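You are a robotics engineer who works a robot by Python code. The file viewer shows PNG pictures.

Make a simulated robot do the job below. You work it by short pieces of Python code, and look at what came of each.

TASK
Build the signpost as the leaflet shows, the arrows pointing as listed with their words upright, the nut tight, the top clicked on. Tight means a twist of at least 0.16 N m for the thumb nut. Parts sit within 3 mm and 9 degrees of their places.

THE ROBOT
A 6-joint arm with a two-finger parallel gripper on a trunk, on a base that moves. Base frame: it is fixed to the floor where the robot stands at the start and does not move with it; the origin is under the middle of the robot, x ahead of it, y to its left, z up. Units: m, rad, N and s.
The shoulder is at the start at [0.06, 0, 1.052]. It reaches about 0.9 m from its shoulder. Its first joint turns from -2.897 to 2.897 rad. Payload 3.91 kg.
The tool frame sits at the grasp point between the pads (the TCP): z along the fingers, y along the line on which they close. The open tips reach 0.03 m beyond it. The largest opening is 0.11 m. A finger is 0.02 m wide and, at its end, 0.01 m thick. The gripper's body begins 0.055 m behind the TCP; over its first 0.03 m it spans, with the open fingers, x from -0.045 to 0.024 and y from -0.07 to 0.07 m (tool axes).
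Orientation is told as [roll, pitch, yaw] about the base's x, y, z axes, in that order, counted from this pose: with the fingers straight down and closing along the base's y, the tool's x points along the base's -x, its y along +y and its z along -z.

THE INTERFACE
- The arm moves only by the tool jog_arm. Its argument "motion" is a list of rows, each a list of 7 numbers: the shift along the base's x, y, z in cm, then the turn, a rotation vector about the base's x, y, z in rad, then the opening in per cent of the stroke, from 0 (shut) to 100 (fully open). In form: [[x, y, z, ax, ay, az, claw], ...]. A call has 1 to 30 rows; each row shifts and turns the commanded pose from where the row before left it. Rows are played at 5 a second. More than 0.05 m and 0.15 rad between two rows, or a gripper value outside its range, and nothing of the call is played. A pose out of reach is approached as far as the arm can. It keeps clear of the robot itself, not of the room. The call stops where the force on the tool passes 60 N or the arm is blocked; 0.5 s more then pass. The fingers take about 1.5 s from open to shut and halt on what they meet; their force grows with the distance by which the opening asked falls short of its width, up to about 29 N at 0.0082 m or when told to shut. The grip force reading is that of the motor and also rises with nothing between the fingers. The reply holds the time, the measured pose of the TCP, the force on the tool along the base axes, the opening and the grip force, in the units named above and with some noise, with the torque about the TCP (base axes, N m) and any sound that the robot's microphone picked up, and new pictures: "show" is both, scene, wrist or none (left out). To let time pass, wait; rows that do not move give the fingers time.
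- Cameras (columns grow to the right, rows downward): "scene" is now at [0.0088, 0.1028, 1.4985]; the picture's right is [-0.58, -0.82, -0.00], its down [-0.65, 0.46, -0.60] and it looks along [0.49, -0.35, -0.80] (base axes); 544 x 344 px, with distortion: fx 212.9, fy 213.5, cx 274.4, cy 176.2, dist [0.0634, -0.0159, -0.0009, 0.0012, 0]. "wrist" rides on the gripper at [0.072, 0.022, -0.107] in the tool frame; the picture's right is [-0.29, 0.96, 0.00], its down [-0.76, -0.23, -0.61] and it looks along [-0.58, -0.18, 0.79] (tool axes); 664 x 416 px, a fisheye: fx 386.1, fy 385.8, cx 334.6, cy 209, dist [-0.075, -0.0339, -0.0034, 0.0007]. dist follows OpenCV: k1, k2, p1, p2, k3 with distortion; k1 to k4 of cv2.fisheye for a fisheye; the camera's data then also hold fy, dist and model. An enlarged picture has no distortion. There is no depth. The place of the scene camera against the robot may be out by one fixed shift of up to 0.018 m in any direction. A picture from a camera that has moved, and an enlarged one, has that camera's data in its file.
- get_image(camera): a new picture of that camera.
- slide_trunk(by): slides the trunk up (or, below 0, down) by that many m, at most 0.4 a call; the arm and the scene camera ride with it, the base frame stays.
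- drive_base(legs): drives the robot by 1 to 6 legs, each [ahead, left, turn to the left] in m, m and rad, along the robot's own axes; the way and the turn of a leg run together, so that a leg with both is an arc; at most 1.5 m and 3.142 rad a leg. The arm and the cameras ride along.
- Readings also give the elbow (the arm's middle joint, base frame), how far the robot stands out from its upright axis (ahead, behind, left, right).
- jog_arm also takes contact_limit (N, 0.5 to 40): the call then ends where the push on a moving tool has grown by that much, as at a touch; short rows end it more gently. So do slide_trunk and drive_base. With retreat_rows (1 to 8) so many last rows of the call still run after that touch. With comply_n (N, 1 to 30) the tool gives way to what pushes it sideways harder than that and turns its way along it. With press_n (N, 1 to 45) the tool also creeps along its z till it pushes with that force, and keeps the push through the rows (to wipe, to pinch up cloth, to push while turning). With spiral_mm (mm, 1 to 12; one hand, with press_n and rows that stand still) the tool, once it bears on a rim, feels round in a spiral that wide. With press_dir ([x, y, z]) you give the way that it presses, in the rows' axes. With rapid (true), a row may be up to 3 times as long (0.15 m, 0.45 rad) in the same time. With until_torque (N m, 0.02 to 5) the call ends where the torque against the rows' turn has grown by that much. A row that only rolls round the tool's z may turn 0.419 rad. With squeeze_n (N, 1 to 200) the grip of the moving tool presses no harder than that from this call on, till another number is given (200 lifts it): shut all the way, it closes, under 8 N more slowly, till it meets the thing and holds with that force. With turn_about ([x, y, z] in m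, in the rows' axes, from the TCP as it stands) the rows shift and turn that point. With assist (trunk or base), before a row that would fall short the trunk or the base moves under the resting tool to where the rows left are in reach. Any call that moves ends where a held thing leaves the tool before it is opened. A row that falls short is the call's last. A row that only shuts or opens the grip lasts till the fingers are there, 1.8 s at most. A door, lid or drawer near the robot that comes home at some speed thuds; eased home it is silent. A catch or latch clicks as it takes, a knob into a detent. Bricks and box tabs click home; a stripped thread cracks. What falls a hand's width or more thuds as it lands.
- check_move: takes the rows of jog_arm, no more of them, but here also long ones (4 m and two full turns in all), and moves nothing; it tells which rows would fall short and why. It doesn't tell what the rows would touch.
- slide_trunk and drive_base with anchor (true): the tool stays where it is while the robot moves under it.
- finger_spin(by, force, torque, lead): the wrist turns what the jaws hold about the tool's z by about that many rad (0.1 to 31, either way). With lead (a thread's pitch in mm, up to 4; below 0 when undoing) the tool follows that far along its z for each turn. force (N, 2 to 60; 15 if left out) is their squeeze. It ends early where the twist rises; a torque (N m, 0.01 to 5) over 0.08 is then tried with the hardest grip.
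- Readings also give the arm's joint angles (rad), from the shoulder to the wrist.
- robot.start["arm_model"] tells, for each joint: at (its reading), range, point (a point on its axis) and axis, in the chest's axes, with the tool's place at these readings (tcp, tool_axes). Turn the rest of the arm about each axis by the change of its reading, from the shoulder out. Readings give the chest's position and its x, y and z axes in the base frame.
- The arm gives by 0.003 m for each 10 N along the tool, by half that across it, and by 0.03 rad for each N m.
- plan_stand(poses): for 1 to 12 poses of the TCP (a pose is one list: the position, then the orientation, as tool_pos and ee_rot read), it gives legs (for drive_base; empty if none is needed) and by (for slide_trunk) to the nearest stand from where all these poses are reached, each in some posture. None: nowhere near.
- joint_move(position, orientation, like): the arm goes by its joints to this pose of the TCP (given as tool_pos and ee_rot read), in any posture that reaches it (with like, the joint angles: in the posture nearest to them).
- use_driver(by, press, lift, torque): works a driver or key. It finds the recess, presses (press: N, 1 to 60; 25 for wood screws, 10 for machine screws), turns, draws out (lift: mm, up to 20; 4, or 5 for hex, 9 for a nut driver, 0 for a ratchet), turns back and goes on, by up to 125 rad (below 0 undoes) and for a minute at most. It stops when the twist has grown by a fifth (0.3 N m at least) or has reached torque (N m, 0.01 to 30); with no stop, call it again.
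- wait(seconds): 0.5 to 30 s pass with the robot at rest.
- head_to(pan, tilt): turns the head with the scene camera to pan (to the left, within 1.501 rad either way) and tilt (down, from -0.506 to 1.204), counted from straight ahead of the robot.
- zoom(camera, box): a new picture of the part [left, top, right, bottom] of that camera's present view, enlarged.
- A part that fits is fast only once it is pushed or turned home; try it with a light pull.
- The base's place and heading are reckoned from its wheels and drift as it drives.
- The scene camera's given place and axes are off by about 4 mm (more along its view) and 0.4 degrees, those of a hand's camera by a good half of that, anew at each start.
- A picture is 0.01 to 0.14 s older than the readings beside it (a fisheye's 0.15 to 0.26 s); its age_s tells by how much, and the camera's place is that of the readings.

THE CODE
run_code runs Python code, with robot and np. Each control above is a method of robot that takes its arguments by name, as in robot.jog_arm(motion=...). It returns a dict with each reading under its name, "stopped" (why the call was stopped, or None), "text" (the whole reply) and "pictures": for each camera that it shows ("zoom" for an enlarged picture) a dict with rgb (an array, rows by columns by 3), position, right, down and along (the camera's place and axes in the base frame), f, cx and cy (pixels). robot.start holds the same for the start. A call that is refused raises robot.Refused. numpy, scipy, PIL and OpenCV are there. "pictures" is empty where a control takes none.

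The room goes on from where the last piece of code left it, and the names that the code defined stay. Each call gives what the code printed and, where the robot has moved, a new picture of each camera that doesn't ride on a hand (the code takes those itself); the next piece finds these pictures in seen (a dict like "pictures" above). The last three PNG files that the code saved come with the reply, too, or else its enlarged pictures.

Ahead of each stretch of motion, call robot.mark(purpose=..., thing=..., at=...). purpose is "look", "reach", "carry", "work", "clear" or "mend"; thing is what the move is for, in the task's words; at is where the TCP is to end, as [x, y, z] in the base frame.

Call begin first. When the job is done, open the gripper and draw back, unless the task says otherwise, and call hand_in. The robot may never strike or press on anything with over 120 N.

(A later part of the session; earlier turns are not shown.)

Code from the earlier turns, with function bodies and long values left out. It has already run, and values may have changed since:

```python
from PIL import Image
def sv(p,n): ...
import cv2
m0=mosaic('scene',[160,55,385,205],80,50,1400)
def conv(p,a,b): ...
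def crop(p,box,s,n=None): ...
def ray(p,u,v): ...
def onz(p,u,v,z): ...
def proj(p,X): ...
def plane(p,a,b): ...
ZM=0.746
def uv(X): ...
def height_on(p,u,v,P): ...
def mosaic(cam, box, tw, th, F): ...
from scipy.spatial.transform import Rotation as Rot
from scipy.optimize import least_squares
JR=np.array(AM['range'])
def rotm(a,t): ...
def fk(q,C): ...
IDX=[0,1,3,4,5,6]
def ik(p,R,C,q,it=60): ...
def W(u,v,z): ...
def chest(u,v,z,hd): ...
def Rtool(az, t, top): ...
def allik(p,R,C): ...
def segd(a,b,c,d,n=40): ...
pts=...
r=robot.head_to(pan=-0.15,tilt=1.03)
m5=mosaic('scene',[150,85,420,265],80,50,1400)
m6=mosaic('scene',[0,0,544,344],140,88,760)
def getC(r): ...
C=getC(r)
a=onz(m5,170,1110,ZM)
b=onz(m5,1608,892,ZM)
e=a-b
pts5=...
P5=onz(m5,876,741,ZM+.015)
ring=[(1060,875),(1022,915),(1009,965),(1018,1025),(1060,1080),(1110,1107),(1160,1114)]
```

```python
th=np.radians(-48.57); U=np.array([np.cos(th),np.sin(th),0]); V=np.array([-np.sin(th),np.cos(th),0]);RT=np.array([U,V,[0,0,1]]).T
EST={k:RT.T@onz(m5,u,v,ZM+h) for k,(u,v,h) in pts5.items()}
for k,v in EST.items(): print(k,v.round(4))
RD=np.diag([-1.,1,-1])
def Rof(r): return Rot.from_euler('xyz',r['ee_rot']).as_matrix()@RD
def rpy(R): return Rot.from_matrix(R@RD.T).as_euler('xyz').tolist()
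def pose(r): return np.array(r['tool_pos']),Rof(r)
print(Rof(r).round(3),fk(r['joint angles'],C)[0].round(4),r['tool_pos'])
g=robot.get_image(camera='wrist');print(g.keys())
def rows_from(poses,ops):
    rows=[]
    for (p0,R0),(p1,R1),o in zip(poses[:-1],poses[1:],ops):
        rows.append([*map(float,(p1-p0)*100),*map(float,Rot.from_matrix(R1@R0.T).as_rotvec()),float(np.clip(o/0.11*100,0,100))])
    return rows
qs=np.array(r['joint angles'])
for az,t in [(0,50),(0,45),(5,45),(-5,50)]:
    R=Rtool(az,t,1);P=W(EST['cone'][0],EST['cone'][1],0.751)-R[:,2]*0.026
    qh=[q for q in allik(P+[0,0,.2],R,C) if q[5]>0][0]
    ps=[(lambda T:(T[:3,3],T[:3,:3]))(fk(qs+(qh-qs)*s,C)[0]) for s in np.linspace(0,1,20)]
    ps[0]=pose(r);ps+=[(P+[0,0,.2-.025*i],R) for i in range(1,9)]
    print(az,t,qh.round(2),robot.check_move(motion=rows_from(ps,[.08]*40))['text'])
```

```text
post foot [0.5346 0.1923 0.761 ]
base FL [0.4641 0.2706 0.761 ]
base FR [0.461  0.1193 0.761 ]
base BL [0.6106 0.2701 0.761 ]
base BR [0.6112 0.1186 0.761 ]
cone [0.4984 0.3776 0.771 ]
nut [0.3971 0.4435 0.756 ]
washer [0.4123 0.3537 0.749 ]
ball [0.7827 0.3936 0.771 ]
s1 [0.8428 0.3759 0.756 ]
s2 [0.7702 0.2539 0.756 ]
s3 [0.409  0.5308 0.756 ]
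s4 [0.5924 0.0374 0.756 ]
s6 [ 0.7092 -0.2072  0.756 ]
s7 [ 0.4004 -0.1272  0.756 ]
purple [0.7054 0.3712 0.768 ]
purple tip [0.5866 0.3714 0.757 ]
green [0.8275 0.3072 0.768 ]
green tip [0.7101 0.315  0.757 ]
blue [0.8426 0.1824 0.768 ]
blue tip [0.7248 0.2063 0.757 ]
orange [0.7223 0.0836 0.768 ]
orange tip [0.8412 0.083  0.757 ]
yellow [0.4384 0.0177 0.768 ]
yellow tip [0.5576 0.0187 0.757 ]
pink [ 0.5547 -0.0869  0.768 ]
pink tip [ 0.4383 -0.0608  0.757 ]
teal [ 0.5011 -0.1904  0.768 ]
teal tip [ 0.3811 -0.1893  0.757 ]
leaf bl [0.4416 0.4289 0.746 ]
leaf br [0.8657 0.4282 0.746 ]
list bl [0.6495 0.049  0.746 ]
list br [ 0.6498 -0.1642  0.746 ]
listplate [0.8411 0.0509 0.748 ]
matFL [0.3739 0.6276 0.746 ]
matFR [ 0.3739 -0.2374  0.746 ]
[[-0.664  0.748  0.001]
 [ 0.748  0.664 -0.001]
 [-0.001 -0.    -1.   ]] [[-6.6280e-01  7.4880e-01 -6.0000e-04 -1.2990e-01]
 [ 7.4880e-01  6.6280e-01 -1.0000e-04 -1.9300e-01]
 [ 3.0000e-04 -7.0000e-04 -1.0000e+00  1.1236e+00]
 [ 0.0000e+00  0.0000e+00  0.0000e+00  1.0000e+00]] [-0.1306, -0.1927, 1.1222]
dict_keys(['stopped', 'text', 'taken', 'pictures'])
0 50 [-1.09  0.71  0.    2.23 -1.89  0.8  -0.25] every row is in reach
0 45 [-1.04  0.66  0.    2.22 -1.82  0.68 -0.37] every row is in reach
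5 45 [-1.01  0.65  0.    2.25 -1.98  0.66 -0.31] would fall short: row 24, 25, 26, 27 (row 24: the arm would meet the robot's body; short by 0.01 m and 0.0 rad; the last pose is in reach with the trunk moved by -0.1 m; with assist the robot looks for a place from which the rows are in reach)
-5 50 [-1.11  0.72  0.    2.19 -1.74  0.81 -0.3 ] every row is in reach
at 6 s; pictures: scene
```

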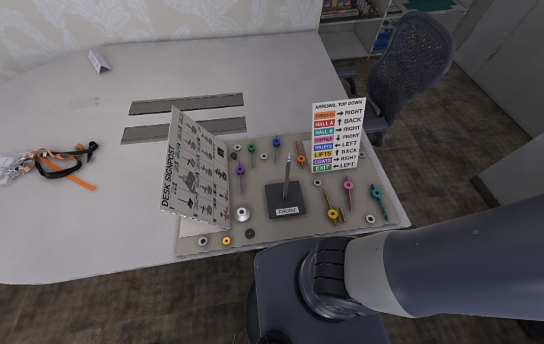

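```python
from scipy.interpolate import CubicSpline, PchipInterpolator
def sdbox(P,c,Rm,h):
    d=np.abs((P-c)@Rm)-h; return np.linalg.norm(np.maximum(d,0),axis=1)+np.minimum(d.max(1),0)
def sdcyl(P,c,rad,z0,z1):
    d=np.c_[np.linalg.norm(P[:,:2]-c[:2],axis=1)-rad,np.abs(P[:,2]-(z0+z1)/2)-(z1-z0)/2]; return np.linalg.norm(np.maximum(d,0),axis=1)+np.minimum(d.max(1),0)
I3=np.eye(3);ZZ=np.array([0,0,1.])
POST=np.array([0.5346,0.1923]);ZTOP=1.075
OFF=np.zeros(3)
PARTS={k:('ring',EST[k][:2].copy(),.0178,.010) for k in ['s1','s2','s3','s4','s6','s7']}
PARTS['s5']=('ring',np.array([.768,-.202]),.0178,.01);PARTS['cone']=('ring',EST['cone'][:2].copy(),.033,.025);PARTS['nut']=('ring',EST['nut'][:2].copy(),.016,.011);PARTS['washer']=('ring',EST['washer'][:2].copy(),.019,.003);PARTS['ball']=('ring',EST['ball'][:2].copy(),.015,.04)
for k in ['purple','green','blue','orange','yellow','pink','teal']:
    d=EST[k+' tip']-EST[k];PARTS[k]=('arrow',EST[k][:2].copy(),np.arctan2(d[1],d[0]),None)
def obstacles(P,skip=()):
    # P in table frame
    Q=P-OFF;o={}
    o['mat']=sdbox(Q,np.array([1.0,.7,0.746-.02]),I3,np.array([.635,.99,.02]))
    o['post']=sdcyl(P,POST,.0085,ZM,ZTOP)
    o['plate']=sdbox(P,np.r_[POST,ZM+.0075],I3,np.array([.075,.075,.0075]))
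    c,s=np.cos(np.radians(30)),np.sin(np.radians(30))
    o['leaflet']=sdbox(Q,np.array([.654,.4285+.153*s+.002,.746+.153*c]),np.array([[1,0,0],[0,s,c],[0,-c,s]]).T,np.array([.213,.154,.003]))
    o['leafplate']=sdbox(Q,np.array([.654,.525,.747]),I3,np.array([.213,.095,.002]))
    o['list']=sdbox(Q,np.array([.6495+.153*s+.002,-.0575,.746+.153*c]),np.array([[0,1,0],[s,0,c],[c,0,-s]]).T,np.array([.107,.154,.003]))
    o['listback']=sdbox(Q,np.array([.79,-.0575,.746+.10]),I3,np.array([.012,.107,.10]))
    for k,(ty,cc,a,h) in PARTS.items():
        if ty=='ring': o[k]=sdcyl(P,cc,a,ZM,ZM+h)
        elif ty=='stack': o[k]=sdcyl(P,POST,a,ZM,h)
        else:
            z0=ZM if h is None else h; Rm=rotm(ZZ,a)
            o[k]=np.minimum(sdcyl(P,cc,.02,z0,z0+.022),sdbox(P,np.r_[cc,z0+.011]+Rm[:,0]*.037,Rm,np.array([.082,.002,.011])))
    return {k:v for k,v in o.items() if k not in skip}
def boxpts(x,y,z,st=.008):
    g=[np.linspace(a,b,max(2,int(abs(b-a)/st)+2)) for a,b in (x,y,z)];G=np.stack(np.meshgrid(*g,indexing='ij'),-1)
    m=np.ones(G.shape[:3],bool);m[1:-1,1:-1,1:-1]=False;return G[m]
BODY=np.r_[boxpts((-.045,.024),(-.07,.07),(-.085,-.055)),boxpts((-.048,.035),(-.07,.07),(-.135,-.085),.012)]
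CAM=np.array([[.078,.024,-.115]]);CAMR=.026
def fingerpts(w):
    out=[]
    for z in np.linspace(.03,-.055,15):
        hx=np.interp(z,[-.055,-.03,.008,.03],[.017,.017,.0115,.01]);t=np.interp(z,[-.055,-.03,.008,.03],[.022,.02,.012,.01])
        for sg in (1,-1):
            for x in (-hx,0,hx):
                for y in (w/2,w/2+t): out.append([x,sg*y,z])
    return np.array(out)
def clear(q,C,w,skip=(),held=None):
    T,pts,ax=fk(q,C);R,p=T[:3,:3],T[:3,3]
    L=lambda a,b,n:a+np.linspace(0,1,n)[:,None]*(b-a)
    fe=pts[5]+ (pts[4]-pts[5])/np.linalg.norm(pts[4]-pts[5])*.335
    g={'finger':(fingerpts(w)@R.T+p,0),'body':(BODY@R.T+p,0),'cam':(CAM@R.T+p,CAMR),'wrist':(L(p-R[:,2]*.15,pts[5],4),.052),'wristj':(L(pts[5]-ax[5]*.025,pts[5]+ax[5]*.025,3),.055),'fore':(L(pts[5],fe,14),.058),'upper':(L(pts[1],pts[3],12),.075)}
    if held is not None: g['held']=(held@R.T+p,0)
    res={}
    for n,(P,rad) in g.items():
        for k,d in obstacles(P@RT,skip).items(): res[(n,k)]=d.min()-rad
    return res
def report(qs,C,ws,skip=(),held=None,lim=.03):
    best={}
    ws=np.broadcast_to(ws,len(qs))
    for i,(q,w) in enumerate(zip(qs,ws)):
        for k,d in clear(q,C,w,skip,held).items():
            if d<best.get(k,(9,))[0]: best[k]=(d,i)
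    qs=np.array(qs)
    print('rows',len(qs)-1,'q6 min %.2f'%qs[:,5].min(),'q5 %.2f..%.2f'%(qs[:,4].min(),qs[:,4].max()),'q7 %.2f..%.2f'%(qs[:,6].min(),qs[:,6].max()),'|',', '.join('%s-%s %.0f@%d'%(*k,d*1000,i) for k,(d,i) in sorted(best.items(),key=lambda x:x[1][0]) if d<lim))
def solve(p,R,C,qref):
    s=[q for q in allik(p,R,C)]
    q,e=ik(p,R,C,qref)
    if e<1e-3 and q[5]>0 and all(JR[i,0]<=q[i]<=JR[i,1] for i in IDX): return q
    s=[q for q in s if q[5]>0]
    return min(s,key=lambda q:np.abs(q-qref).sum())
def jpath(qw,C,vmax=.04,wmax=.125,jmax=.16,vend=.008,acc=.012,caps=None):
    qw=np.array(qw);Ts=[fk(q,C)[0] for q in qw]
    d=[max(np.linalg.norm(a[:3,3]-b[:3,3]),.25*np.abs(qa-qb).max(),1e-4) for a,b,qa,qb in zip(Ts[:-1],Ts[1:],qw[:-1],qw[1:])]
    kn=np.r_[0,np.cumsum(d)];sp=PchipInterpolator(kn,qw)
    s=np.linspace(0,kn[-1],240);Q=sp(s);TT=[fk(q,C)[0] for q in Q]
    dl=np.array([max(np.linalg.norm(a[:3,3]-b[:3,3]),Rot.from_matrix(b[:3,:3]@a[:3,:3].T).magnitude()*vmax/wmax,np.abs(qa-qb).max()*vmax/jmax,1e-7) for a,b,qa,qb in zip(TT[:-1],TT[1:],Q[:-1],Q[1:])])
    L=np.r_[0,np.cumsum(dl)];m=(L[1:]+L[:-1])/2
    v=np.minimum(vmax,np.minimum(np.sqrt(vend**2+2*acc*m),np.sqrt(vend**2+2*acc*(L[-1]-m))))
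    t=np.r_[0,np.cumsum(dl/v)];n=max(1,int(np.ceil(t[-1])))
    return sp(np.interp(np.linspace(0,t[-1],n+1),t,s))
def qposes(qs,C): return [(lambda T:(T[:3,3],T[:3,:3]))(fk(q,C)[0]) for q in qs]
GZ=.025;GX=-.005
def gp(pt,R): return W(*pt)-R@np.array([GX,0,GZ])   # TCP for a grip point (table frame), camera on top
R1=Rtool(-10,45,1);q1=solve(gp((.50,.20,1.17),R1),R1,C,[0,0,0,2,-1,1,-1]);print(q1.round(2))
R2=Rtool(0,50,1);q2=solve(gp((.498,.372,.93),R2),R2,C,[-1,.7,0,2.2,-1.9,.8,-.25]);print(q2.round(2))
qs=np.array(r['joint angles'])
path=jpath([qs,q1],C);report(path,C,.11,lim=.08);print([uv(p).round(2).tolist() for p,_ in qposes(path,C)][::3])
path2=jpath([q1,q2],C);report(path2,C,.085,lim=.08);print([uv(p).round(2).tolist() for p,_ in qposes(path2,C)][::2])
```

```text
[-0.49 -0.35  0.    2.24 -0.72  0.72 -2.05]
[-1.07  0.78  0.    2.23 -1.97  0.82 -0.15]
rows 27 q6 min 0.72 q5 -0.72..0.00 q7 -2.05..-1.94 | 
[[0.06, -0.23, 1.12], [0.13, -0.23, 1.13], [0.23, -0.22, 1.14], [0.32, -0.19, 1.15], [0.39, -0.14, 1.16], [0.45, -0.08, 1.17], [0.49, -0.0, 1.18], [0.5, 0.08, 1.19], [0.5, 0.16, 1.19], [0.49, 0.2, 1.19]]
rows 14 q6 min 0.72 q5 -1.97..-0.72 q7 -2.05..-0.15 | finger-post 12@6, body-post 76@9
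[[0.49, 0.2, 1.19], [0.49, 0.21, 1.17], [0.51, 0.23, 1.14], [0.52, 0.26, 1.11], [0.52, 0.29, 1.07], [0.52, 0.32, 1.03], [0.5, 0.36, 0.98], [0.48, 0.37, 0.95]]
at 6 s; pictures: none, as the robot has not moved
```

```python
LOG=[]
def go(poses,ops,**kw):
    global r,C
    ops=np.broadcast_to(ops,len(poses)-1)
    rows=rows_from(poses,ops)
    for i in range(0,len(rows),30):
        r=robot.jog_arm(motion=rows[i:i+30],**kw);C=getC(r);LOG.append({k:v for k,v in r.items() if k!='pictures'})
        if r['stopped']: break
    p,R=pose(r);pt,Rt=poses[-1]
    print('t',r['clock'],'stop',r['stopped'],'err mm',(uv(p-pt)*1000).round(1),'rot',(RT.T@Rot.from_matrix(R@Rt.T).as_rotvec()).round(4),'F',(RT.T@np.array(r['ft_force'])).round(1),'w',r['grip_width'],r['finger_force'],'q',r['joint angles'],'chest z',r['chest position'][2],[ (k,v) for k,v in r.items() if 'sound' in k or 'heard' in k])
    return r
qa=path[19]
pa_=jpath([qs,qa],C);ps=qposes(pa_,C)
robot.mark(purpose='reach',thing='foot cone of the signpost',at=gp((.498,.378,.751),R2).tolist())
go(ps,np.linspace(.11,.076,len(ps)-1));print(r['text'])
w=robot.get_image(camera='wrist')['pictures']['wrist'];sv(w,'a.png');print({a:b for a,b in w.items() if a!='rgb'})
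```

```text
t 10.3 stop None err mm [-0.   0.6 -1.3] rot [0.0025 0.0035 0.0007] F [-0.4  0.4  0.2] w 0.0762 0.0 q [0.176, -0.145, 0.0, 2.065, -0.525, 0.841, -2.018] chest z 1.139 []
clock: 10.3
tool_pos: [0.3461, -0.3531, 1.1814]
ee_rot: [-0.066, 0.58, 1.257]
ft_force: [0.0, 0.6, 0.2]
moment: [0.01, 0.0, 0.02]
grip_width: 0.0762
finger_force: 0.0
joint angles: [0.176, -0.145, 0.0, 2.065, -0.525, 0.841, -2.018]
elbow: [0.2078, 0.0171, 1.4965]
joints allow a turn about the tool's z of: [4.887, -0.873]
trunk travel left (down, up): [-0.58, 0.01]
robot x, y, heading: [0.2092, -0.0039, -0.847]
stands out: [0.403, 0.296, 0.296, 0.296]
chest position: [0.2119, -0.0068, 1.139]
chest axes: [[0.6628, -0.7488, 0.0001], [0.7488, 0.6628, -0.0004], [0.0002, 0.0003, 1.0]]
head pan, tilt: [-0.15, 1.028]
{'position': array([ 0.3187, -0.3469,  1.3086]), 'right': array([-0.8433,  0.4937, -0.2123]), 'down': array([0.4831, 0.8695, 0.1033]), 'along': array([ 0.2356, -0.0154, -0.9718]), 'f': 386.1, 'cx': 334.6, 'cy': 209.0, 'fy': 385.8, 'dist': array([-0.075 , -0.0339, -0.0034,  0.0007]), 'model': 'fisheye', 'age_s': 0.24}
at 10 s; pictures: scene, a.png
```

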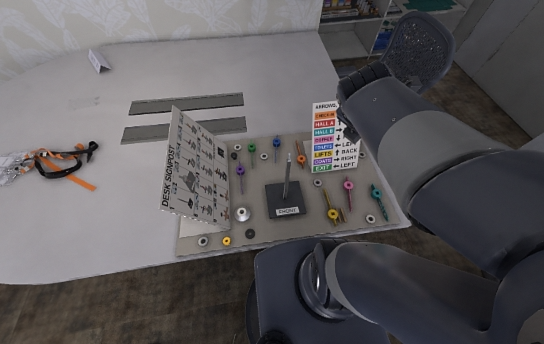

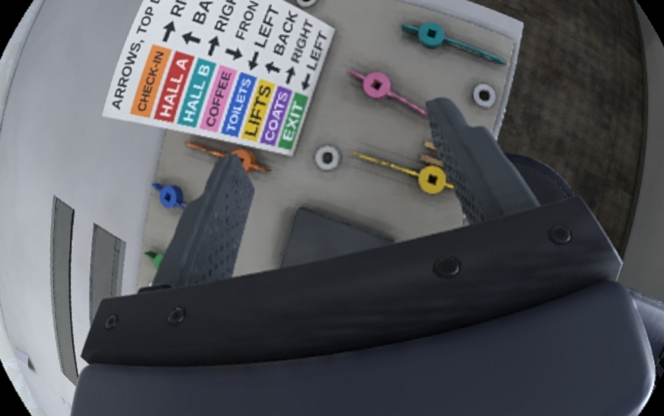

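```python
wA=mosaic('wrist',[140,0,540,260],170,170,1000);sv(wA,'a.png');print(wA['cx'],wA['cy'],wA['rgb'].shape)
g=mosaic('scene',[315,50,435,165],64,42,1600);sv(g,'b.png');gA=g;rA=r
```

```text
690.1220442410374 752.155172413793 (916, 1431, 3)
at 10 s; pictures: a.png, b.png
```

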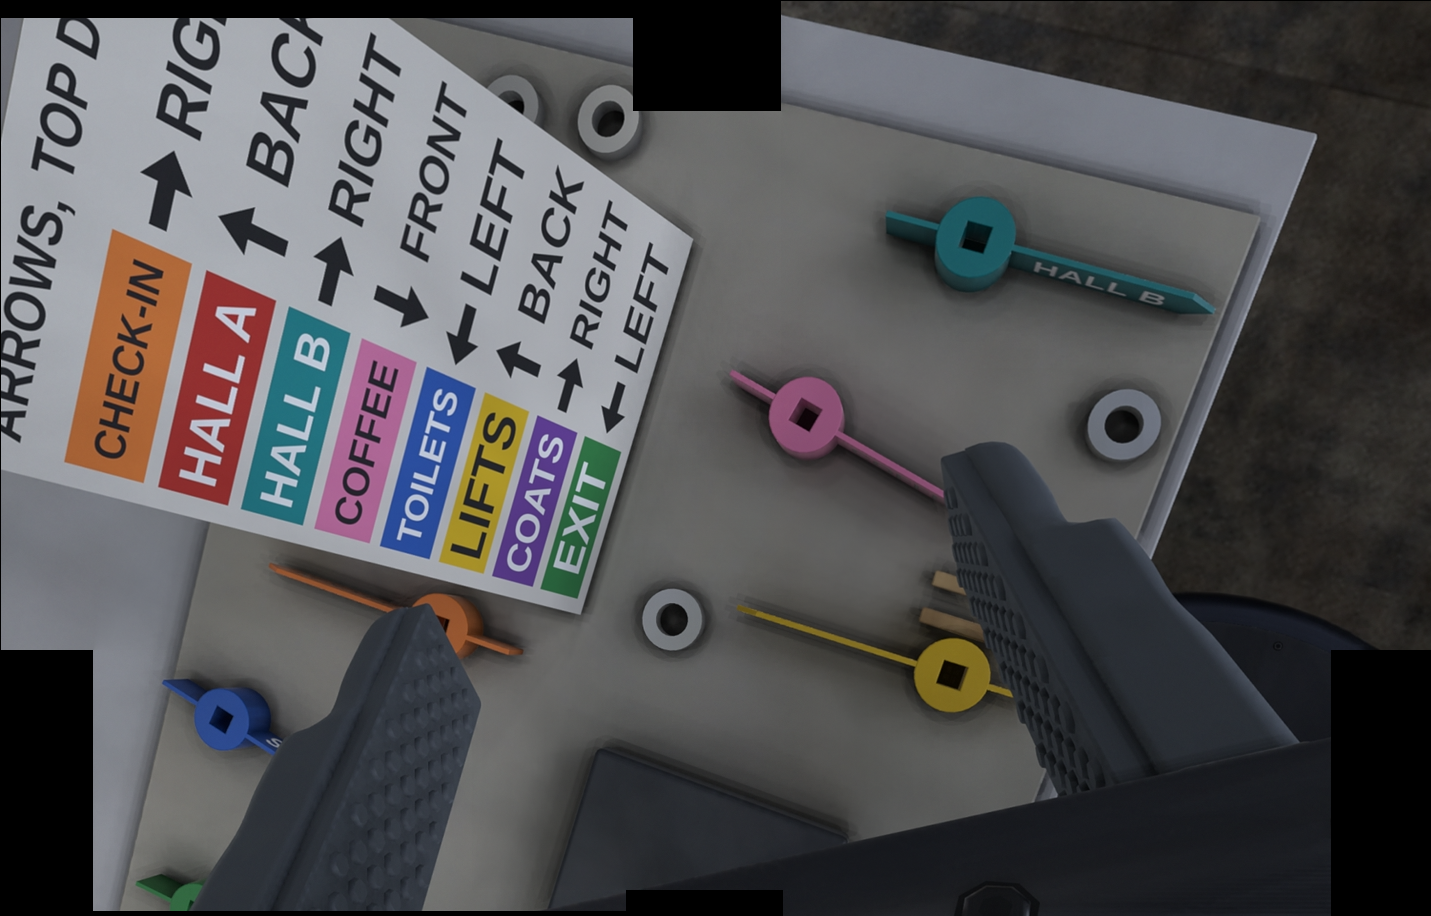

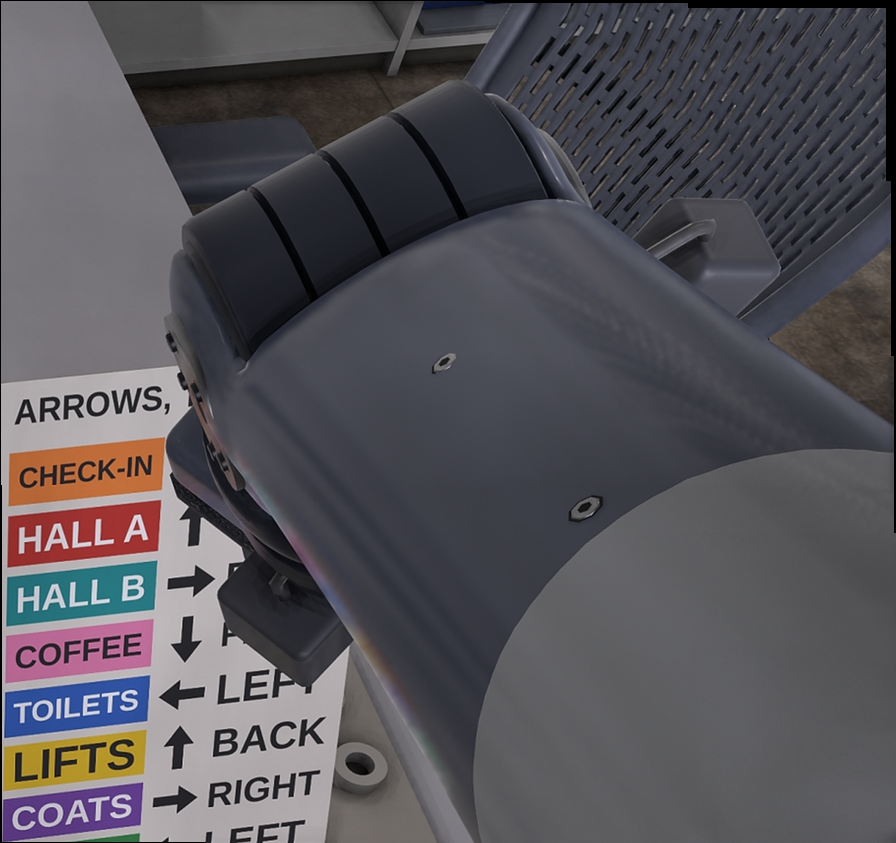

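```python
p,R=pose(rA)
for n,x in {'cam':[.072,.022,-.107],'tcp':[0,0,0],'b1':[-.045,.07,-.055],'b2':[-.045,-.07,-.055],'b3':[.024,-.07,-.055],'b4':[.024,.07,-.055],'wr':[0,0,-.205]}.items(): print(n,proj(gA,p+R@np.array(x)).round(),np.linalg.norm(p+R@np.array(x)-gA['position']).round(3))
def tri(obs):
    A=np.zeros((3,3));b=np.zeros(3)
    for p,u,v in obs:
        d=ray(p,u,v);M=I3-np.outer(d,d);A+=M;b+=M@p['position']
    X=np.linalg.solve(A,b);return X,[np.linalg.norm(np.cross(X-p['position'],ray(p,u,v))) for p,u,v in obs]
obsA={'teal':(976,236),'pink':(806,415),'yellow':(952,674),'blue':(221,719),'s4':(672,619),'s7':(1125,424),'s6':(609,118),'list bl':(582,614),'list br':(693,240),'matFR':(1259,214),'base BR':(598,750)}
for k,(u,v) in obsA.items():
    X,e=tri([(wA,u,v),(m5,*pts5[k][:2])]);print(k,uv(X),np.round(e,4),'| on plane',((RT.T@onz(wA,u,v,ZM+pts5[k][2])-EST[k])*1000).round(1))
qs=np.array(r['joint angles']);pa_=jpath([qs,q1],C);report(pa_,C,.076)
go(qposes(pa_,C),.076)
w=robot.get_image(camera='wrist')['pictures']['wrist'];sv(w,'b.png')
wB=mosaic('wrist',[140,0,540,260],170,170,1000);sv(wB,'a.png');rB=r
```

```text
cam [637. 307.] 0.5
tcp [366. 591.] 0.583
b1 [444. 803.] 0.512
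b2 [ 88. 520.] 0.542
b3 [242. 347.] 0.555
b4 [625. 619.] 0.526
wr [360. 319.] 0.391
teal [ 0.5082 -0.199   0.7521] [0.001 0.001] | on plane [ 6.5 -1.8  0. ]
pink [ 0.5618 -0.0912  0.7559] [0.0019 0.0019] | on plane [ 6.4 -0.7  0. ]
yellow [0.4434 0.0152 0.7568] [0.0017 0.0017] | on plane [ 6.6 -1.5  0. ]
blue [0.8505 0.182  0.7626] [0.0027 0.0027] | on plane [ 7.4 -0.9  0. ]
s4 [0.6005 0.0351 0.7445] [0.0023 0.0023] | on plane [ 7.2 -1.5  0. ]
s7 [ 0.4048 -0.1329  0.7427] [0.0012 0.0012] | on plane [ 6.5 -1.4  0. ]
s6 [ 0.7247 -0.2188  0.7348] [0.0019 0.0019] | on plane [ 7.4 -1.9  0. ]
list bl [0.6532 0.0492 0.7432] [0.0022 0.0022] | on plane [4.7 1.3 0. ]
list br [ 0.656  -0.1673  0.7378] [0.0021 0.0021] | on plane [ 5.  1. -0.]
matFR [ 0.3789 -0.25    0.7265] [0.0001 0.0001] | on plane [ 8. -4.  0.]
base BR [0.6154 0.1192 0.7579] [0.0026 0.0026] | on plane [5.7 1.5 0. ]
rows 9 q6 min 0.72 q5 -0.72..-0.53 q7 -2.05..-2.02 | 
t 12.5 stop None err mm [-0.5 -0.2  0.1] rot [-0.0001 -0.005  -0.0004] F [-0.4  0.2 -0.3] w 0.0762 0.1 q [-0.489, -0.349, 0.0, 2.246, -0.73, 0.716, -2.042] chest z 1.139 []
at 12 s; pictures: scene, b.png, a.png
```

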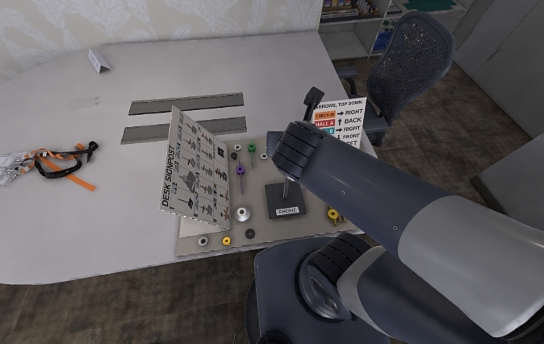

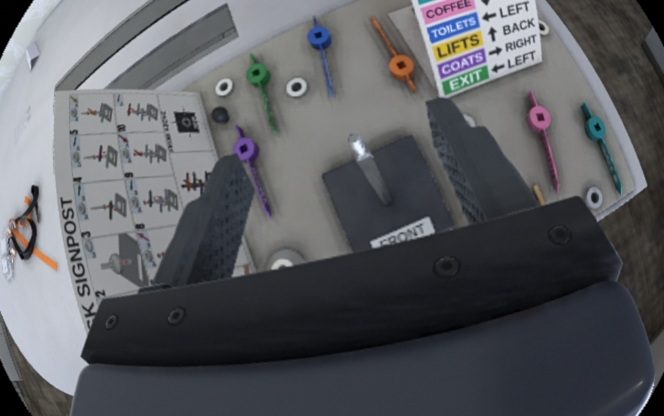

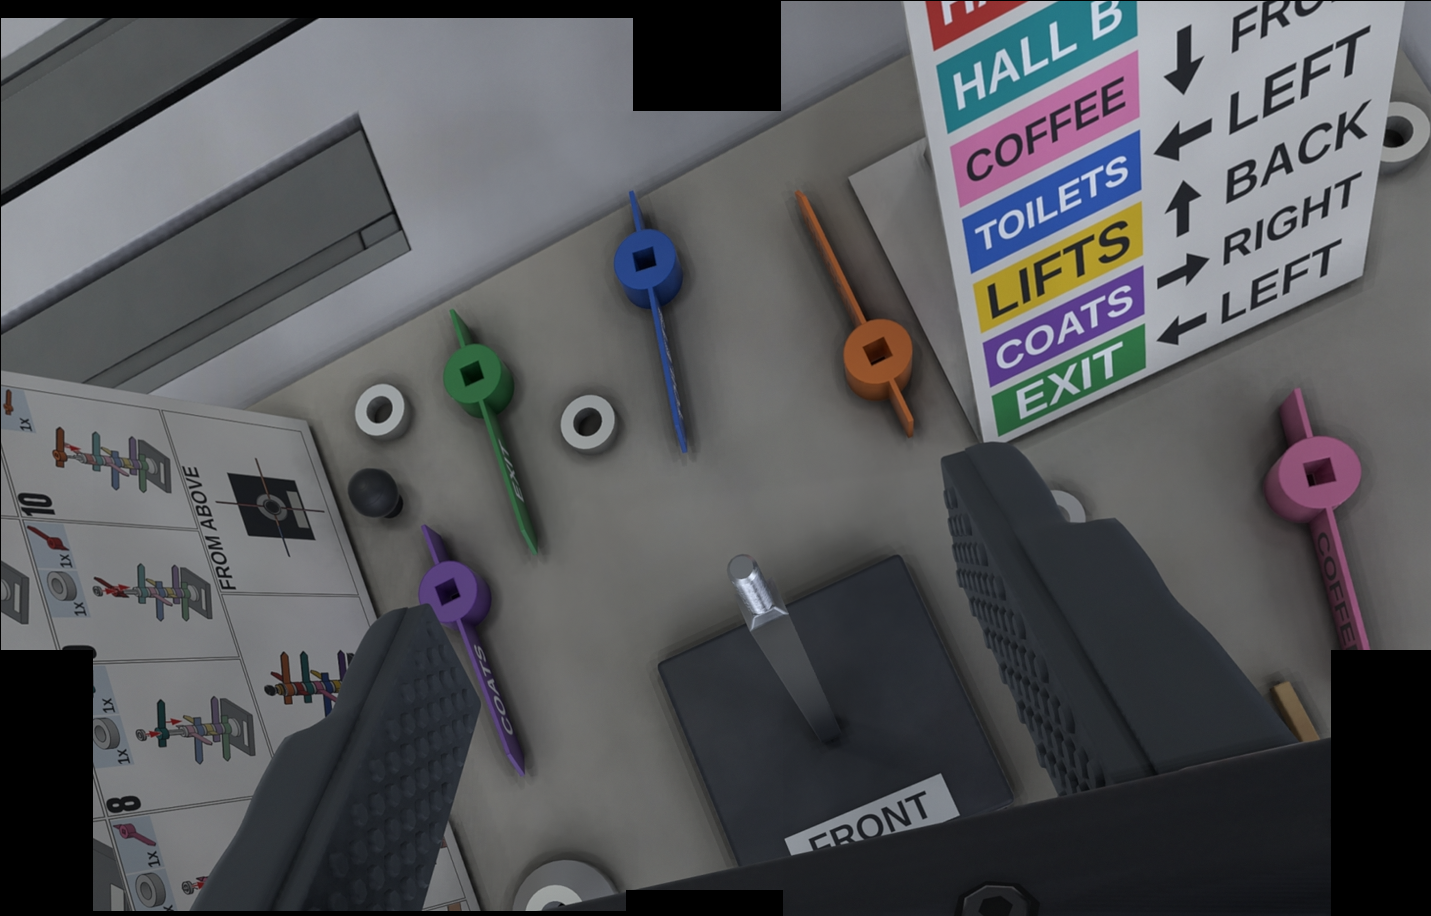

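```python
obsB={'pink':(1320,471),'blue':(644,258),'list br':(1363,276),'base BR':(901,556),'green':(472,373),'purple':(447,590),'orange':(877,351),'s1':(380,408),'s2':(587,421),'base BL':(658,664),'base FR':(1015,801),'leaf br':(308,421),'listplate':(849,178),'ball':(373,492)}
for k,(u,v) in obsB.items():
    if k in obsA:
        X,e=tri([(wA,*obsA[k]),(wB,u,v)]);print(k,uv(X),np.round(e,4))
    print('   ',k,'on plane',((RT.T@onz(wB,u,v,ZM+pts5[k][2])-EST[k])*1000).round(1))
print('orange tip',tri([(wA,272,568),(wB,799,193)])[0]@RT,'tail',tri([(wA,513,650),(wB,909,420)])[0]@RT)
print('top',uv(onz(wB,742,567,1.075)),uv(onz(wB,742,567,1.065)))
g=mosaic('scene',[255,80,345,180],50,33,2200);gB=g
p,R=pose(rB);im=g['rgb'].copy()
for x in list(CAM)+[[.072,.022,-.107]]: cv2.circle(im,tuple(proj(g,p+R@np.array(x)).astype(int).tolist()),4,(255,0,0),-1)
for x in BODY[::3]: cv2.circle(im,tuple(proj(g,p+R@np.array(x)).astype(int).tolist()),1,(0,255,0),-1)
print(np.linalg.norm(p+R@CAM[0]-g['position']))
Image.fromarray(im).save('a.png')
```

```text
pink [ 0.5616 -0.0867  0.7727] [0.0012 0.0012]
    pink on plane [ 9.1 -2.1  0. ]
blue [0.8498 0.1814 0.7685] [0.0001 0.0001]
    blue on plane [ 7.6 -1.   0. ]
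list br [ 0.6528 -0.1606  0.7546] [0.0008 0.0008]
    list br on plane [ 6.8 -1.7 -0. ]
base BR [0.614  0.1183 0.77  ] [0.0004 0.0004]
    base BR on plane [ 5.  -1.5  0. ]
    green on plane [ 7.  -1.2  0. ]
    purple on plane [ 6.8 -1.9  0. ]
    orange on plane [ 7.5 -1.1  0. ]
    s1 on plane [ 7.8 -2.4 -0. ]
    s2 on plane [ 7.6 -1.4  0. ]
    base BL on plane [ 6.6 -2.7  0. ]
    base FR on plane [ 6.3 -2.3  0. ]
    leaf br on plane [ 8.  -1.5 -0. ]
    listplate on plane [ 7.5 -0.9 -0. ]
    ball on plane [ 8.1 -2.2  0. ]
orange tip [0.84394559 0.08289567 0.76350183] tail [0.68462197 0.08184678 0.76185234]
top [0.5416 0.1918 1.075 ] [0.545  0.1921 1.065 ]
0.4026725482323967
at 12 s; pictures: a.png
```

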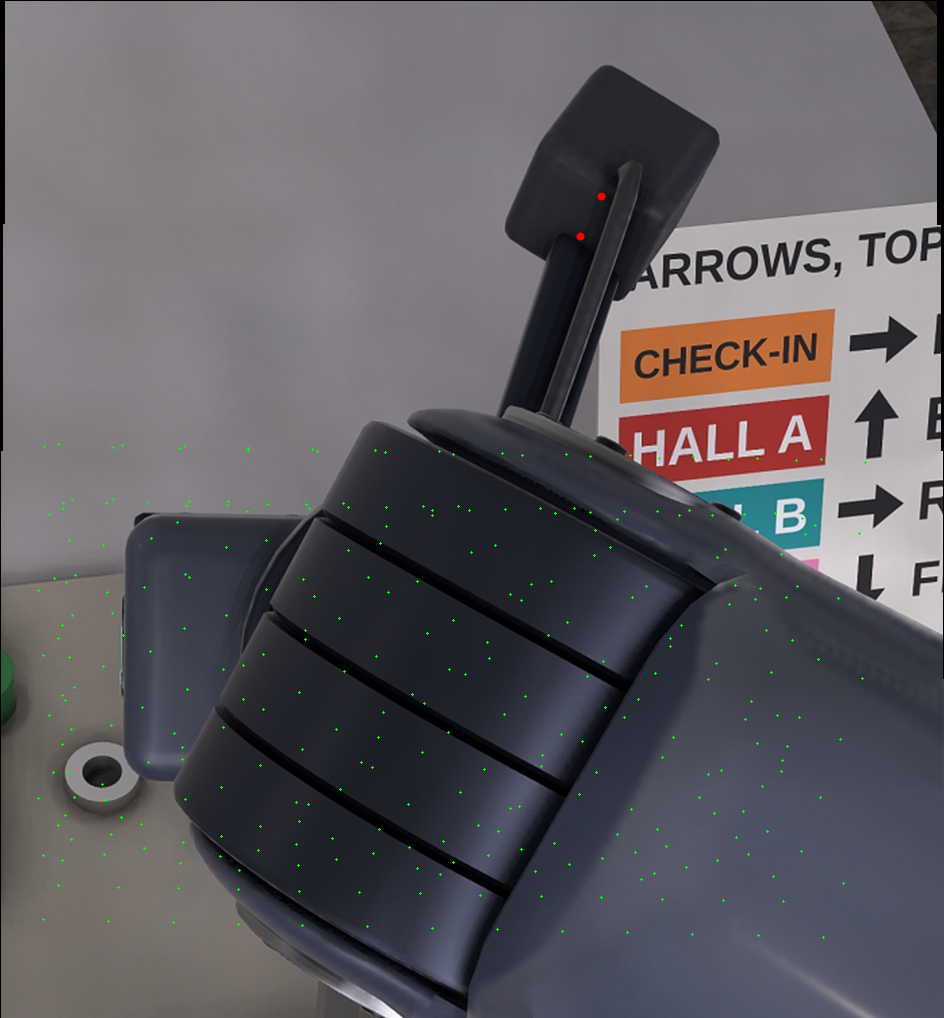

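```python
OFF=np.array([.007,-.0015,0.001]);POST=np.array([.5415,.191])
for k,(ty,cc,a,h) in PARTS.items(): cc+=OFF[:2]
BODY=np.r_[boxpts((-.045,.024),(-.07,.07),(-.085,-.055)),boxpts((-.03,.03),(-.06,.06),(-.135,-.085),.012)]
CAM=np.array([[.080,.024,-.117]]);CAMR=.023
cone=PARTS['cone'][1]
qs=np.array(r['joint angles'])
Rv=Rtool(-8,50,1);qv=solve(gp((.505,.32,1.10),Rv),Rv,C,qs)
q2=solve(gp((cone[0],cone[1]-.003,.87),R2),R2,C,qv);qv2=solve(gp((cone[0]+.005,cone[1]-.01,.97),R2),R2,C,qv)
pa_=jpath([qs,qv,qv2,q2],C);report(pa_,C,.074,lim=.06);print(np.round([qv,qv2,q2],2))
print(robot.check_move(motion=rows_from(qposes(pa_,C),[.074]*30))['text'])
qd=[solve(gp((cone[0],cone[1],z),R2),R2,C,q2) for z in np.linspace(.87,.754,6)];report(qd,C,.074,skip=('cone',))
```

```text
rows 16 q6 min 0.72 q5 -2.12..-0.73 q7 -2.04..0.04 | 
[[-0.97  0.1   0.    2.23 -1.24  0.81 -1.11]
 [-1.01  0.62  0.    2.25 -1.89  0.75 -0.34]
 [-1.04  1.01  0.    2.16 -2.12  0.89  0.04]]
every row is in reach
rows 5 q6 min 0.89 q5 -2.22..-2.11 q7 0.03..0.22 | finger-mat -0@5, finger-leaflet 3@5, finger-leafplate 5@5, body-leaflet 12@5, body-nut 18@5, body-washer 26@5, body-mat 28@5
at 12 s; pictures: scene
```

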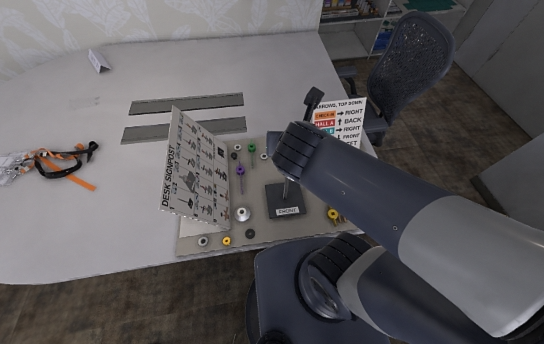

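```python
go(qposes(pa_,C),.074)
CMD=qposes(pa_,C)[-1]
def look(n='a.png',box=[140,0,540,260],F=1000,t=170):
    m=mosaic('wrist',box,t,t,F);m['r']={k:v for k,v in r.items() if k!='pictures'};sv(m,n);return m
wC=look()
```

```text
t 16.8 stop None err mm [ 1.2 -2.3  2.3] rot [-0.0013  0.0047  0.0066] F [-0.7  0.2 -0.5] w 0.0747 0.2 q [-1.028, 1.005, 0.0, 2.168, -2.142, 0.885, 0.037] chest z 1.138 []
at 17 s; pictures: scene, a.png
```

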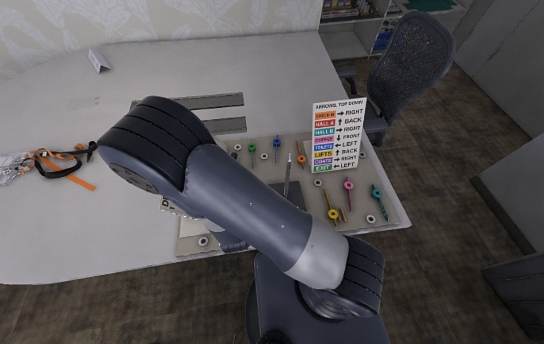

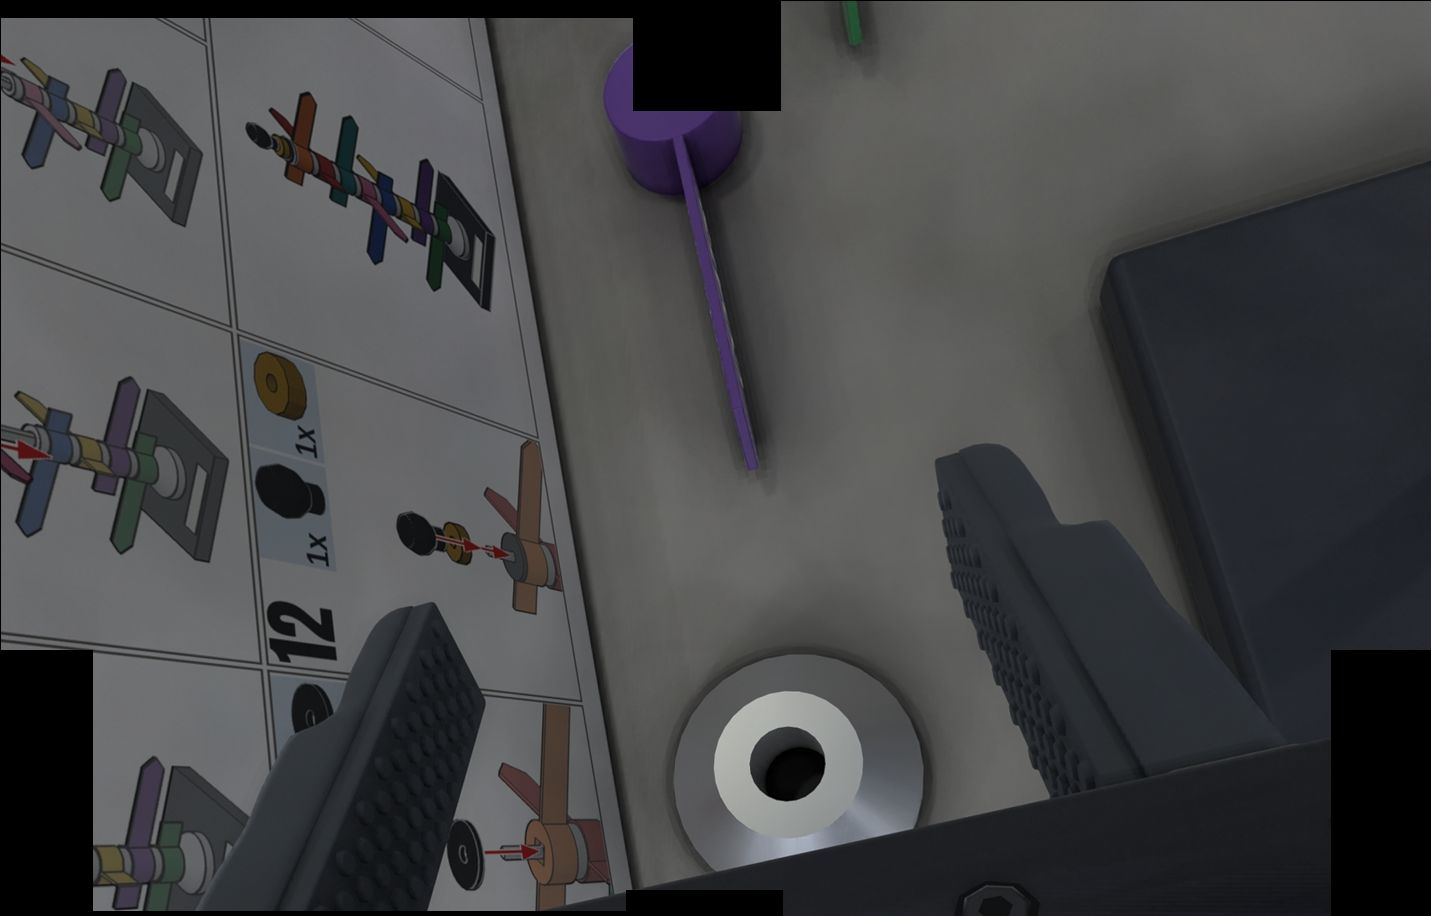

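```python
def camtool(m):
    p,R=pose(m['r']);return R.T@(m['position']-p),R.T@m['right'],R.T@m['down'],R.T@m['along']
wA['r']=rA;wB['r']=rB
for m in (wA,wB,wC): print([x.round(4) for x in camtool(m)])
p,R=pose(r);wd=r['grip_width']
for x in ([.01,-wd/2,.03],[-.01,-wd/2,.03],[.01,wd/2,.03],[-.01,wd/2,.03]): print(x,proj(wC,p+R@np.array(x)).round(1))
z=robot.zoom(camera='wrist',box=[190,150,290,250])['pictures']['zoom'];zl=z
z2=robot.zoom(camera='wrist',box=[400,80,500,180])['pictures']['zoom'];zr=z2
Image.fromarray(np.concatenate([z['rgb'],z2['rgb']],1)).save('a.png')
for zz in (z,z2):
    print({k:zz[k] for k in ('f','cx','cy','position')},[proj(zz,p+R@np.array(x)).round(1) for x in ([.01,-wd/2,.03],[-.01,-wd/2,.03],[.01,wd/2,.03],[-.01,wd/2,.03])])
for zt in (.765,.77,.775): print(zt,uv(onz(wC,788,764,zt)),np.linalg.norm(onz(wC,714,764,zt)-onz(wC,863,764,zt)),np.linalg.norm(onz(wC,750,764,zt)-onz(wC,826,764,zt)))
print(tri([(wC,788,764),(wB,554,912)])[0]@RT, 'tip',tri([(wC,752,468),(wB,522,774)])[0]@RT,'BL',tri([(wC,1113,256),(wB,658,664)])[0]@RT)
print(uv(onz(wC,630,885,.748)),uv(onz(wC,486,20,.748)))
```

```text
[array([ 0.0719,  0.021 , -0.1066]), array([-2.914e-01,  9.566e-01, -2.000e-04]), array([-0.7599, -0.2317, -0.6074]), array([-0.5811, -0.1768,  0.7944])]
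[array([ 0.0731,  0.0223, -0.1063]), array([-2.903e-01,  9.569e-01, -5.000e-04]), array([-0.7584, -0.2304, -0.6097]), array([-0.5836, -0.1766,  0.7927])]
[array([ 0.0725,  0.0229, -0.1058]), array([-2.905e-01,  9.569e-01, -2.000e-04]), array([-0.7591, -0.2307, -0.6088]), array([-0.5826, -0.1767,  0.7933])]
[0.01, -0.03735, 0.03] [434.8 614.2]
[-0.01, -0.03735, 0.03] [487.6 715.1]
[0.01, 0.03735, 0.03] [916.  479.6]
[-0.01, 0.03735, 0.03] [936.8 599.5]
{'f': 2318.6, 'cx': 933.2, 'cy': 390.9, 'position': array([ 0.5632, -0.1124,  1.0159])} [array([341.3,  71.1]), array([463.7, 305.1]), array([1457., -241.]), array([1505.1,   36.9])]
{'f': 2072.9, 'cx': -356.7, 'cy': 809.2, 'position': array([ 0.5632, -0.1124,  1.0159])} [array([-885.9,  523.3]), array([-776.4,  732.5]), array([111.6, 244.3]), array([154.6, 492.7])]
0.765 [0.5077 0.3698 0.765 ] 0.038234581294846866 0.01950254485814803
0.77 [0.5067 0.3694 0.77  ] 0.03747263268394913 0.019113893107288126
0.775 [0.5057 0.369  0.775 ] 0.036710684073051406 0.018725241356428297
[0.50428089 0.36837491 0.78723154] tip [0.58673206 0.36276603 0.773063  ] BL [0.61155418 0.26437377 0.77959949]
[0.4877 0.421  0.748 ] [0.79   0.4199 0.748 ]
at 17 s; pictures: a.png
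```

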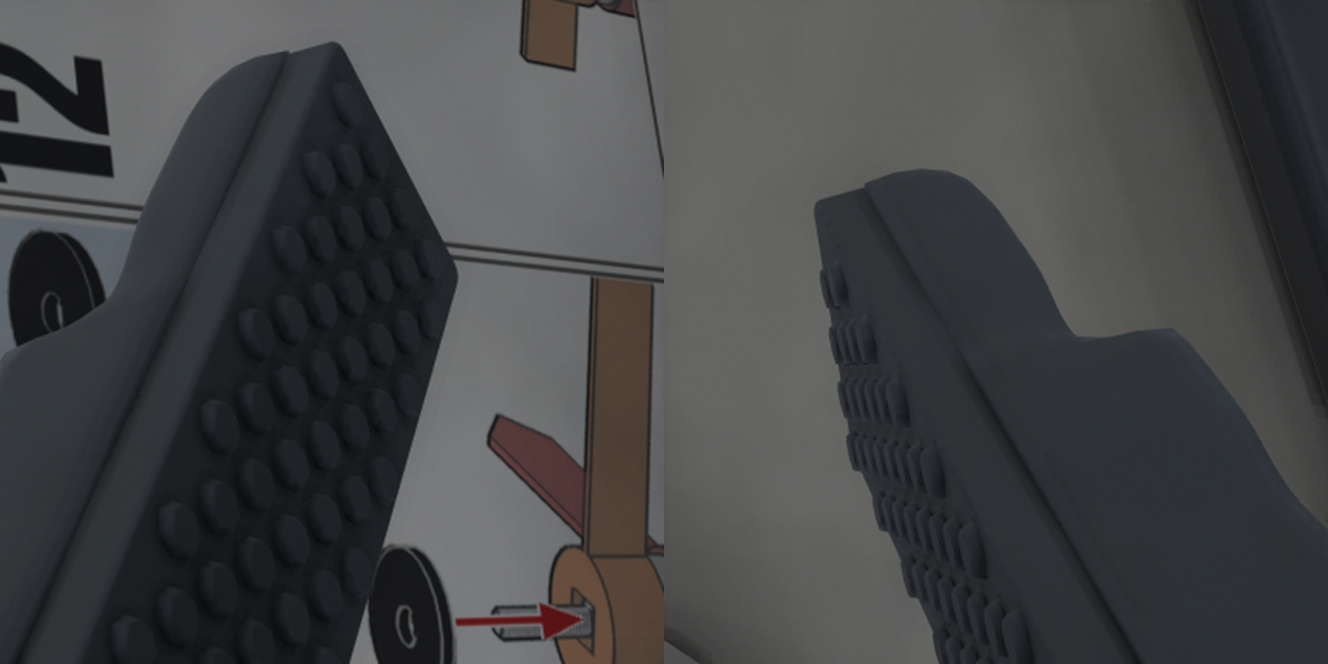

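```python
cR=np.array([[-0.2905,0.9569,0],[-0.7591,-0.2305,-0.6088],[-0.5825,-0.1768,0.7933]]).T
uu,_,vv=np.linalg.svd(cR);cR=uu@vv;cP=np.array([.0724,.022,-.1067])
def toolpose_of(m):
    Rc=np.array([m['right'],m['down'],m['along']]).T;R=Rc@cR.T;return m['position']-R@cP,R
CAL=np.zeros(6);CALS=np.zeros(6)
def corr(m,cal):
    Rc=np.array([m['right'],m['down'],m['along']]).T;o=dict(m)
    o['position']=m['position']+Rc@cal[:3];Rn=Rc@Rot.from_rotvec(cal[3:]).as_matrix();o['right'],o['down'],o['along']=Rn.T;return o
OBS=[]
for k,q in obsA.items(): OBS.append((k,wA,q,1.5))
for k,q in obsB.items(): OBS.append((k,wB,q,1.5))
OBS+=[('cone',wB,(554,912),3),('cone',wC,(788,764),1.5),('purple tip',wB,(522,774),2),('purple tip',wC,(752,468),2),('base BL',wC,(1113,256),5),('green tip',wB,(535,553),2),('green tip',wC,(856,44),2),('top',wB,(742,567),1.5)]
pts5['top']=(903,443,.329)
HT={k:v[2] for k,v in pts5.items()}
def bundle(OBS,extra=None,pr=True):
    keys=sorted({o[0] for o in OBS})
    cls={'hub':['teal','pink','yellow','blue','green','purple','orange'],'sp':['s1','s2','s3','s4','s6','s7'],'tip':['purple tip','green tip']}
    x0=np.r_[np.zeros(12),[.746,.022,.01],np.concatenate([W(*EST[k]) if k in EST else W(*POST,1.075) for k in keys])]
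    def f(x):
        X=dict(zip(keys,x[15:].reshape(-1,3)));res=[x[:3]/.002,x[3:6]/.0045,x[6:9]/.01,x[9:12]/.007,[(x[13]-.022)/.002,(x[14]-.01)/.002]]
        for k,m,q,s in OBS: res.append((proj(corr(m,x[:6]),X[k])-q)/s)
        ms=corr(m5,x[6:12])
        for k in keys:
            if k in pts5: res.append((proj(ms,X[k])-pts5[k][:2])/(1.5 if 'base' not in k else 3))
            if k in cls['hub']: res.append([(X[k][2]-x[12]-x[13])/.0003])
            elif k in cls['sp']: res.append([(X[k][2]-x[12]-x[14])/.0003])
            elif k in cls['tip']: res.append([(X[k][2]-x[12]-x[13]/2)/.001])
            elif k=='matFR': res.append([(X[k][2]-x[12])/.001])
        p,R=toolpose_of(wC);mc=corr(wC,x[:6]);h=.0747/2+.0007
        for t,q in (([.01,-h,.03],(433,602)),([-.01,-h,.03],(486,703)),([.01,h,.03],(935,459))): res.append((proj(mc,p+R@np.array(t))-q)/4)
        if extra: res+=extra(x,X)
        return np.concatenate(res)
    s=least_squares(f,x0,x_scale=.001,loss='soft_l1');cov=np.linalg.inv(s.jac.T@s.jac)
    if pr:
        print('cal',s.x[:6].round(4),np.sqrt(np.diag(cov))[:6].round(4));print('scene',s.x[6:12].round(4));print('mat,hub,sp',s.x[12:15].round(4),np.sqrt(np.diag(cov))[12:15].round(4),'rms',np.sqrt((s.fun**2).mean()))
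    X={k:RT.T@v for k,v in zip(keys,s.x[15:].reshape(-1,3))}
    return s.x,X
xb,XB=bundle(OBS)
for k,v in XB.items(): print(k,v.round(4))
```

```text
cal [-0.0015  0.0008  0.0024 -0.0035  0.0074  0.0034] [0.0005 0.0006 0.0015 0.002  0.0016 0.0032]
scene [-0.0013 -0.0077  0.0152 -0.0027  0.0061 -0.0016]
mat,hub,sp [0.7568 0.0223 0.0103] [0.0025 0.0016 0.0016] rms 0.4831546491174651
ball [0.7809 0.3852 0.7774]
base BL [0.6091 0.2639 0.7762]
base BR [0.6082 0.1183 0.7769]
base FR [0.4636 0.1184 0.7757]
blue [0.836 0.179 0.779]
cone [0.5033 0.3692 0.7779]
green [0.8207 0.3006 0.779 ]
green tip [0.7044 0.3078 0.7677]
leaf br [0.8601 0.4184 0.7548]
list bl [0.6444 0.0508 0.764 ]
list br [ 0.6441 -0.1541  0.7659]
listplate [0.8304 0.0528 0.7648]
matFR [ 0.3802 -0.2331  0.7566]
orange [0.7191 0.0834 0.779 ]
pink [ 0.5563 -0.0834  0.7791]
purple [0.7023 0.3628 0.779 ]
purple tip [0.5859 0.3627 0.7681]
s1 [0.8361 0.3665 0.7671]
s2 [0.7657 0.2488 0.7671]
s4 [0.5932 0.0375 0.7671]
s6 [ 0.7066 -0.2012  0.7671]
s7 [ 0.4054 -0.123   0.7671]
teal [ 0.5036 -0.1849  0.7791]
top [0.5388 0.1922 1.0764]
yellow [0.4428 0.0186 0.779 ]
at 17 s; pictures: none, as the robot has not moved
```

```python
CAL=xb[:6].copy();CALS=xb[6:12].copy();ZM=float(xb[12])
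def refresh():
    global EST,OFF,POST,ZTOP
    ms=corr(m5,CALS)
    EST={k:RT.T@onz(ms,u,v,ZM+h) for k,(u,v,h) in pts5.items() if k!='top'}
refresh()
for k in ['leaf bl','leaf br','list bl','list br','matFL','matFR','cone','nut','washer','s3']: print(k,EST[k].round(4))
w=robot.get_image(camera='wrist')['pictures']['wrist']
def fray(m,u,v):
    K=np.array([[m['f'],0,m['cx']],[0,m['fy'],m['cy']],[0,0,1]]);x=cv2.fisheye.undistortPoints(np.array([[[u,v]]],float),K,m['dist']).ravel();return np.array([x[0],x[1],1])
for q in [(103,298),(82,360),(581,196),(622,263),(340,250)]:
    d=cR@fray(w,*q);t=(0.024-cP[0])/d[0];print(q,(cP+t*d).round(4))
print(toolpose_of(w)[0],toolpose_of(wC)[0],r['tool_pos'],CMD[0])
```

```text
leaf bl [0.4461 0.4195 0.7568]
leaf br [0.858  0.418  0.7568]
list bl [0.6488 0.0487 0.7568]
list br [ 0.6494 -0.16    0.7568]
matFL [0.3803 0.6129 0.7568]
matFR [ 0.3801 -0.2319  0.7568]
cone [0.5013 0.3695 0.7818]
nut [0.4028 0.4338 0.7668]
washer [0.4176 0.3464 0.7598]
s3 [0.4144 0.5187 0.7668]
(103, 298) [ 0.024  -0.0568 -0.0553]
(82, 360) [ 0.024  -0.0558 -0.0762]
(581, 196) [ 0.024   0.0582 -0.0558]
(622, 263) [ 0.024  0.058 -0.075]
(340, 250) [ 0.024   0.0084 -0.0539]
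[ 0.60254109 -0.12364703  0.8916618 ] [ 0.60254109 -0.12364703  0.8916618 ] [0.6027, -0.1225, 0.8922] [ 0.60500137 -0.11996521  0.88856484]
at 17 s; pictures: none, as the robot has not moved
```

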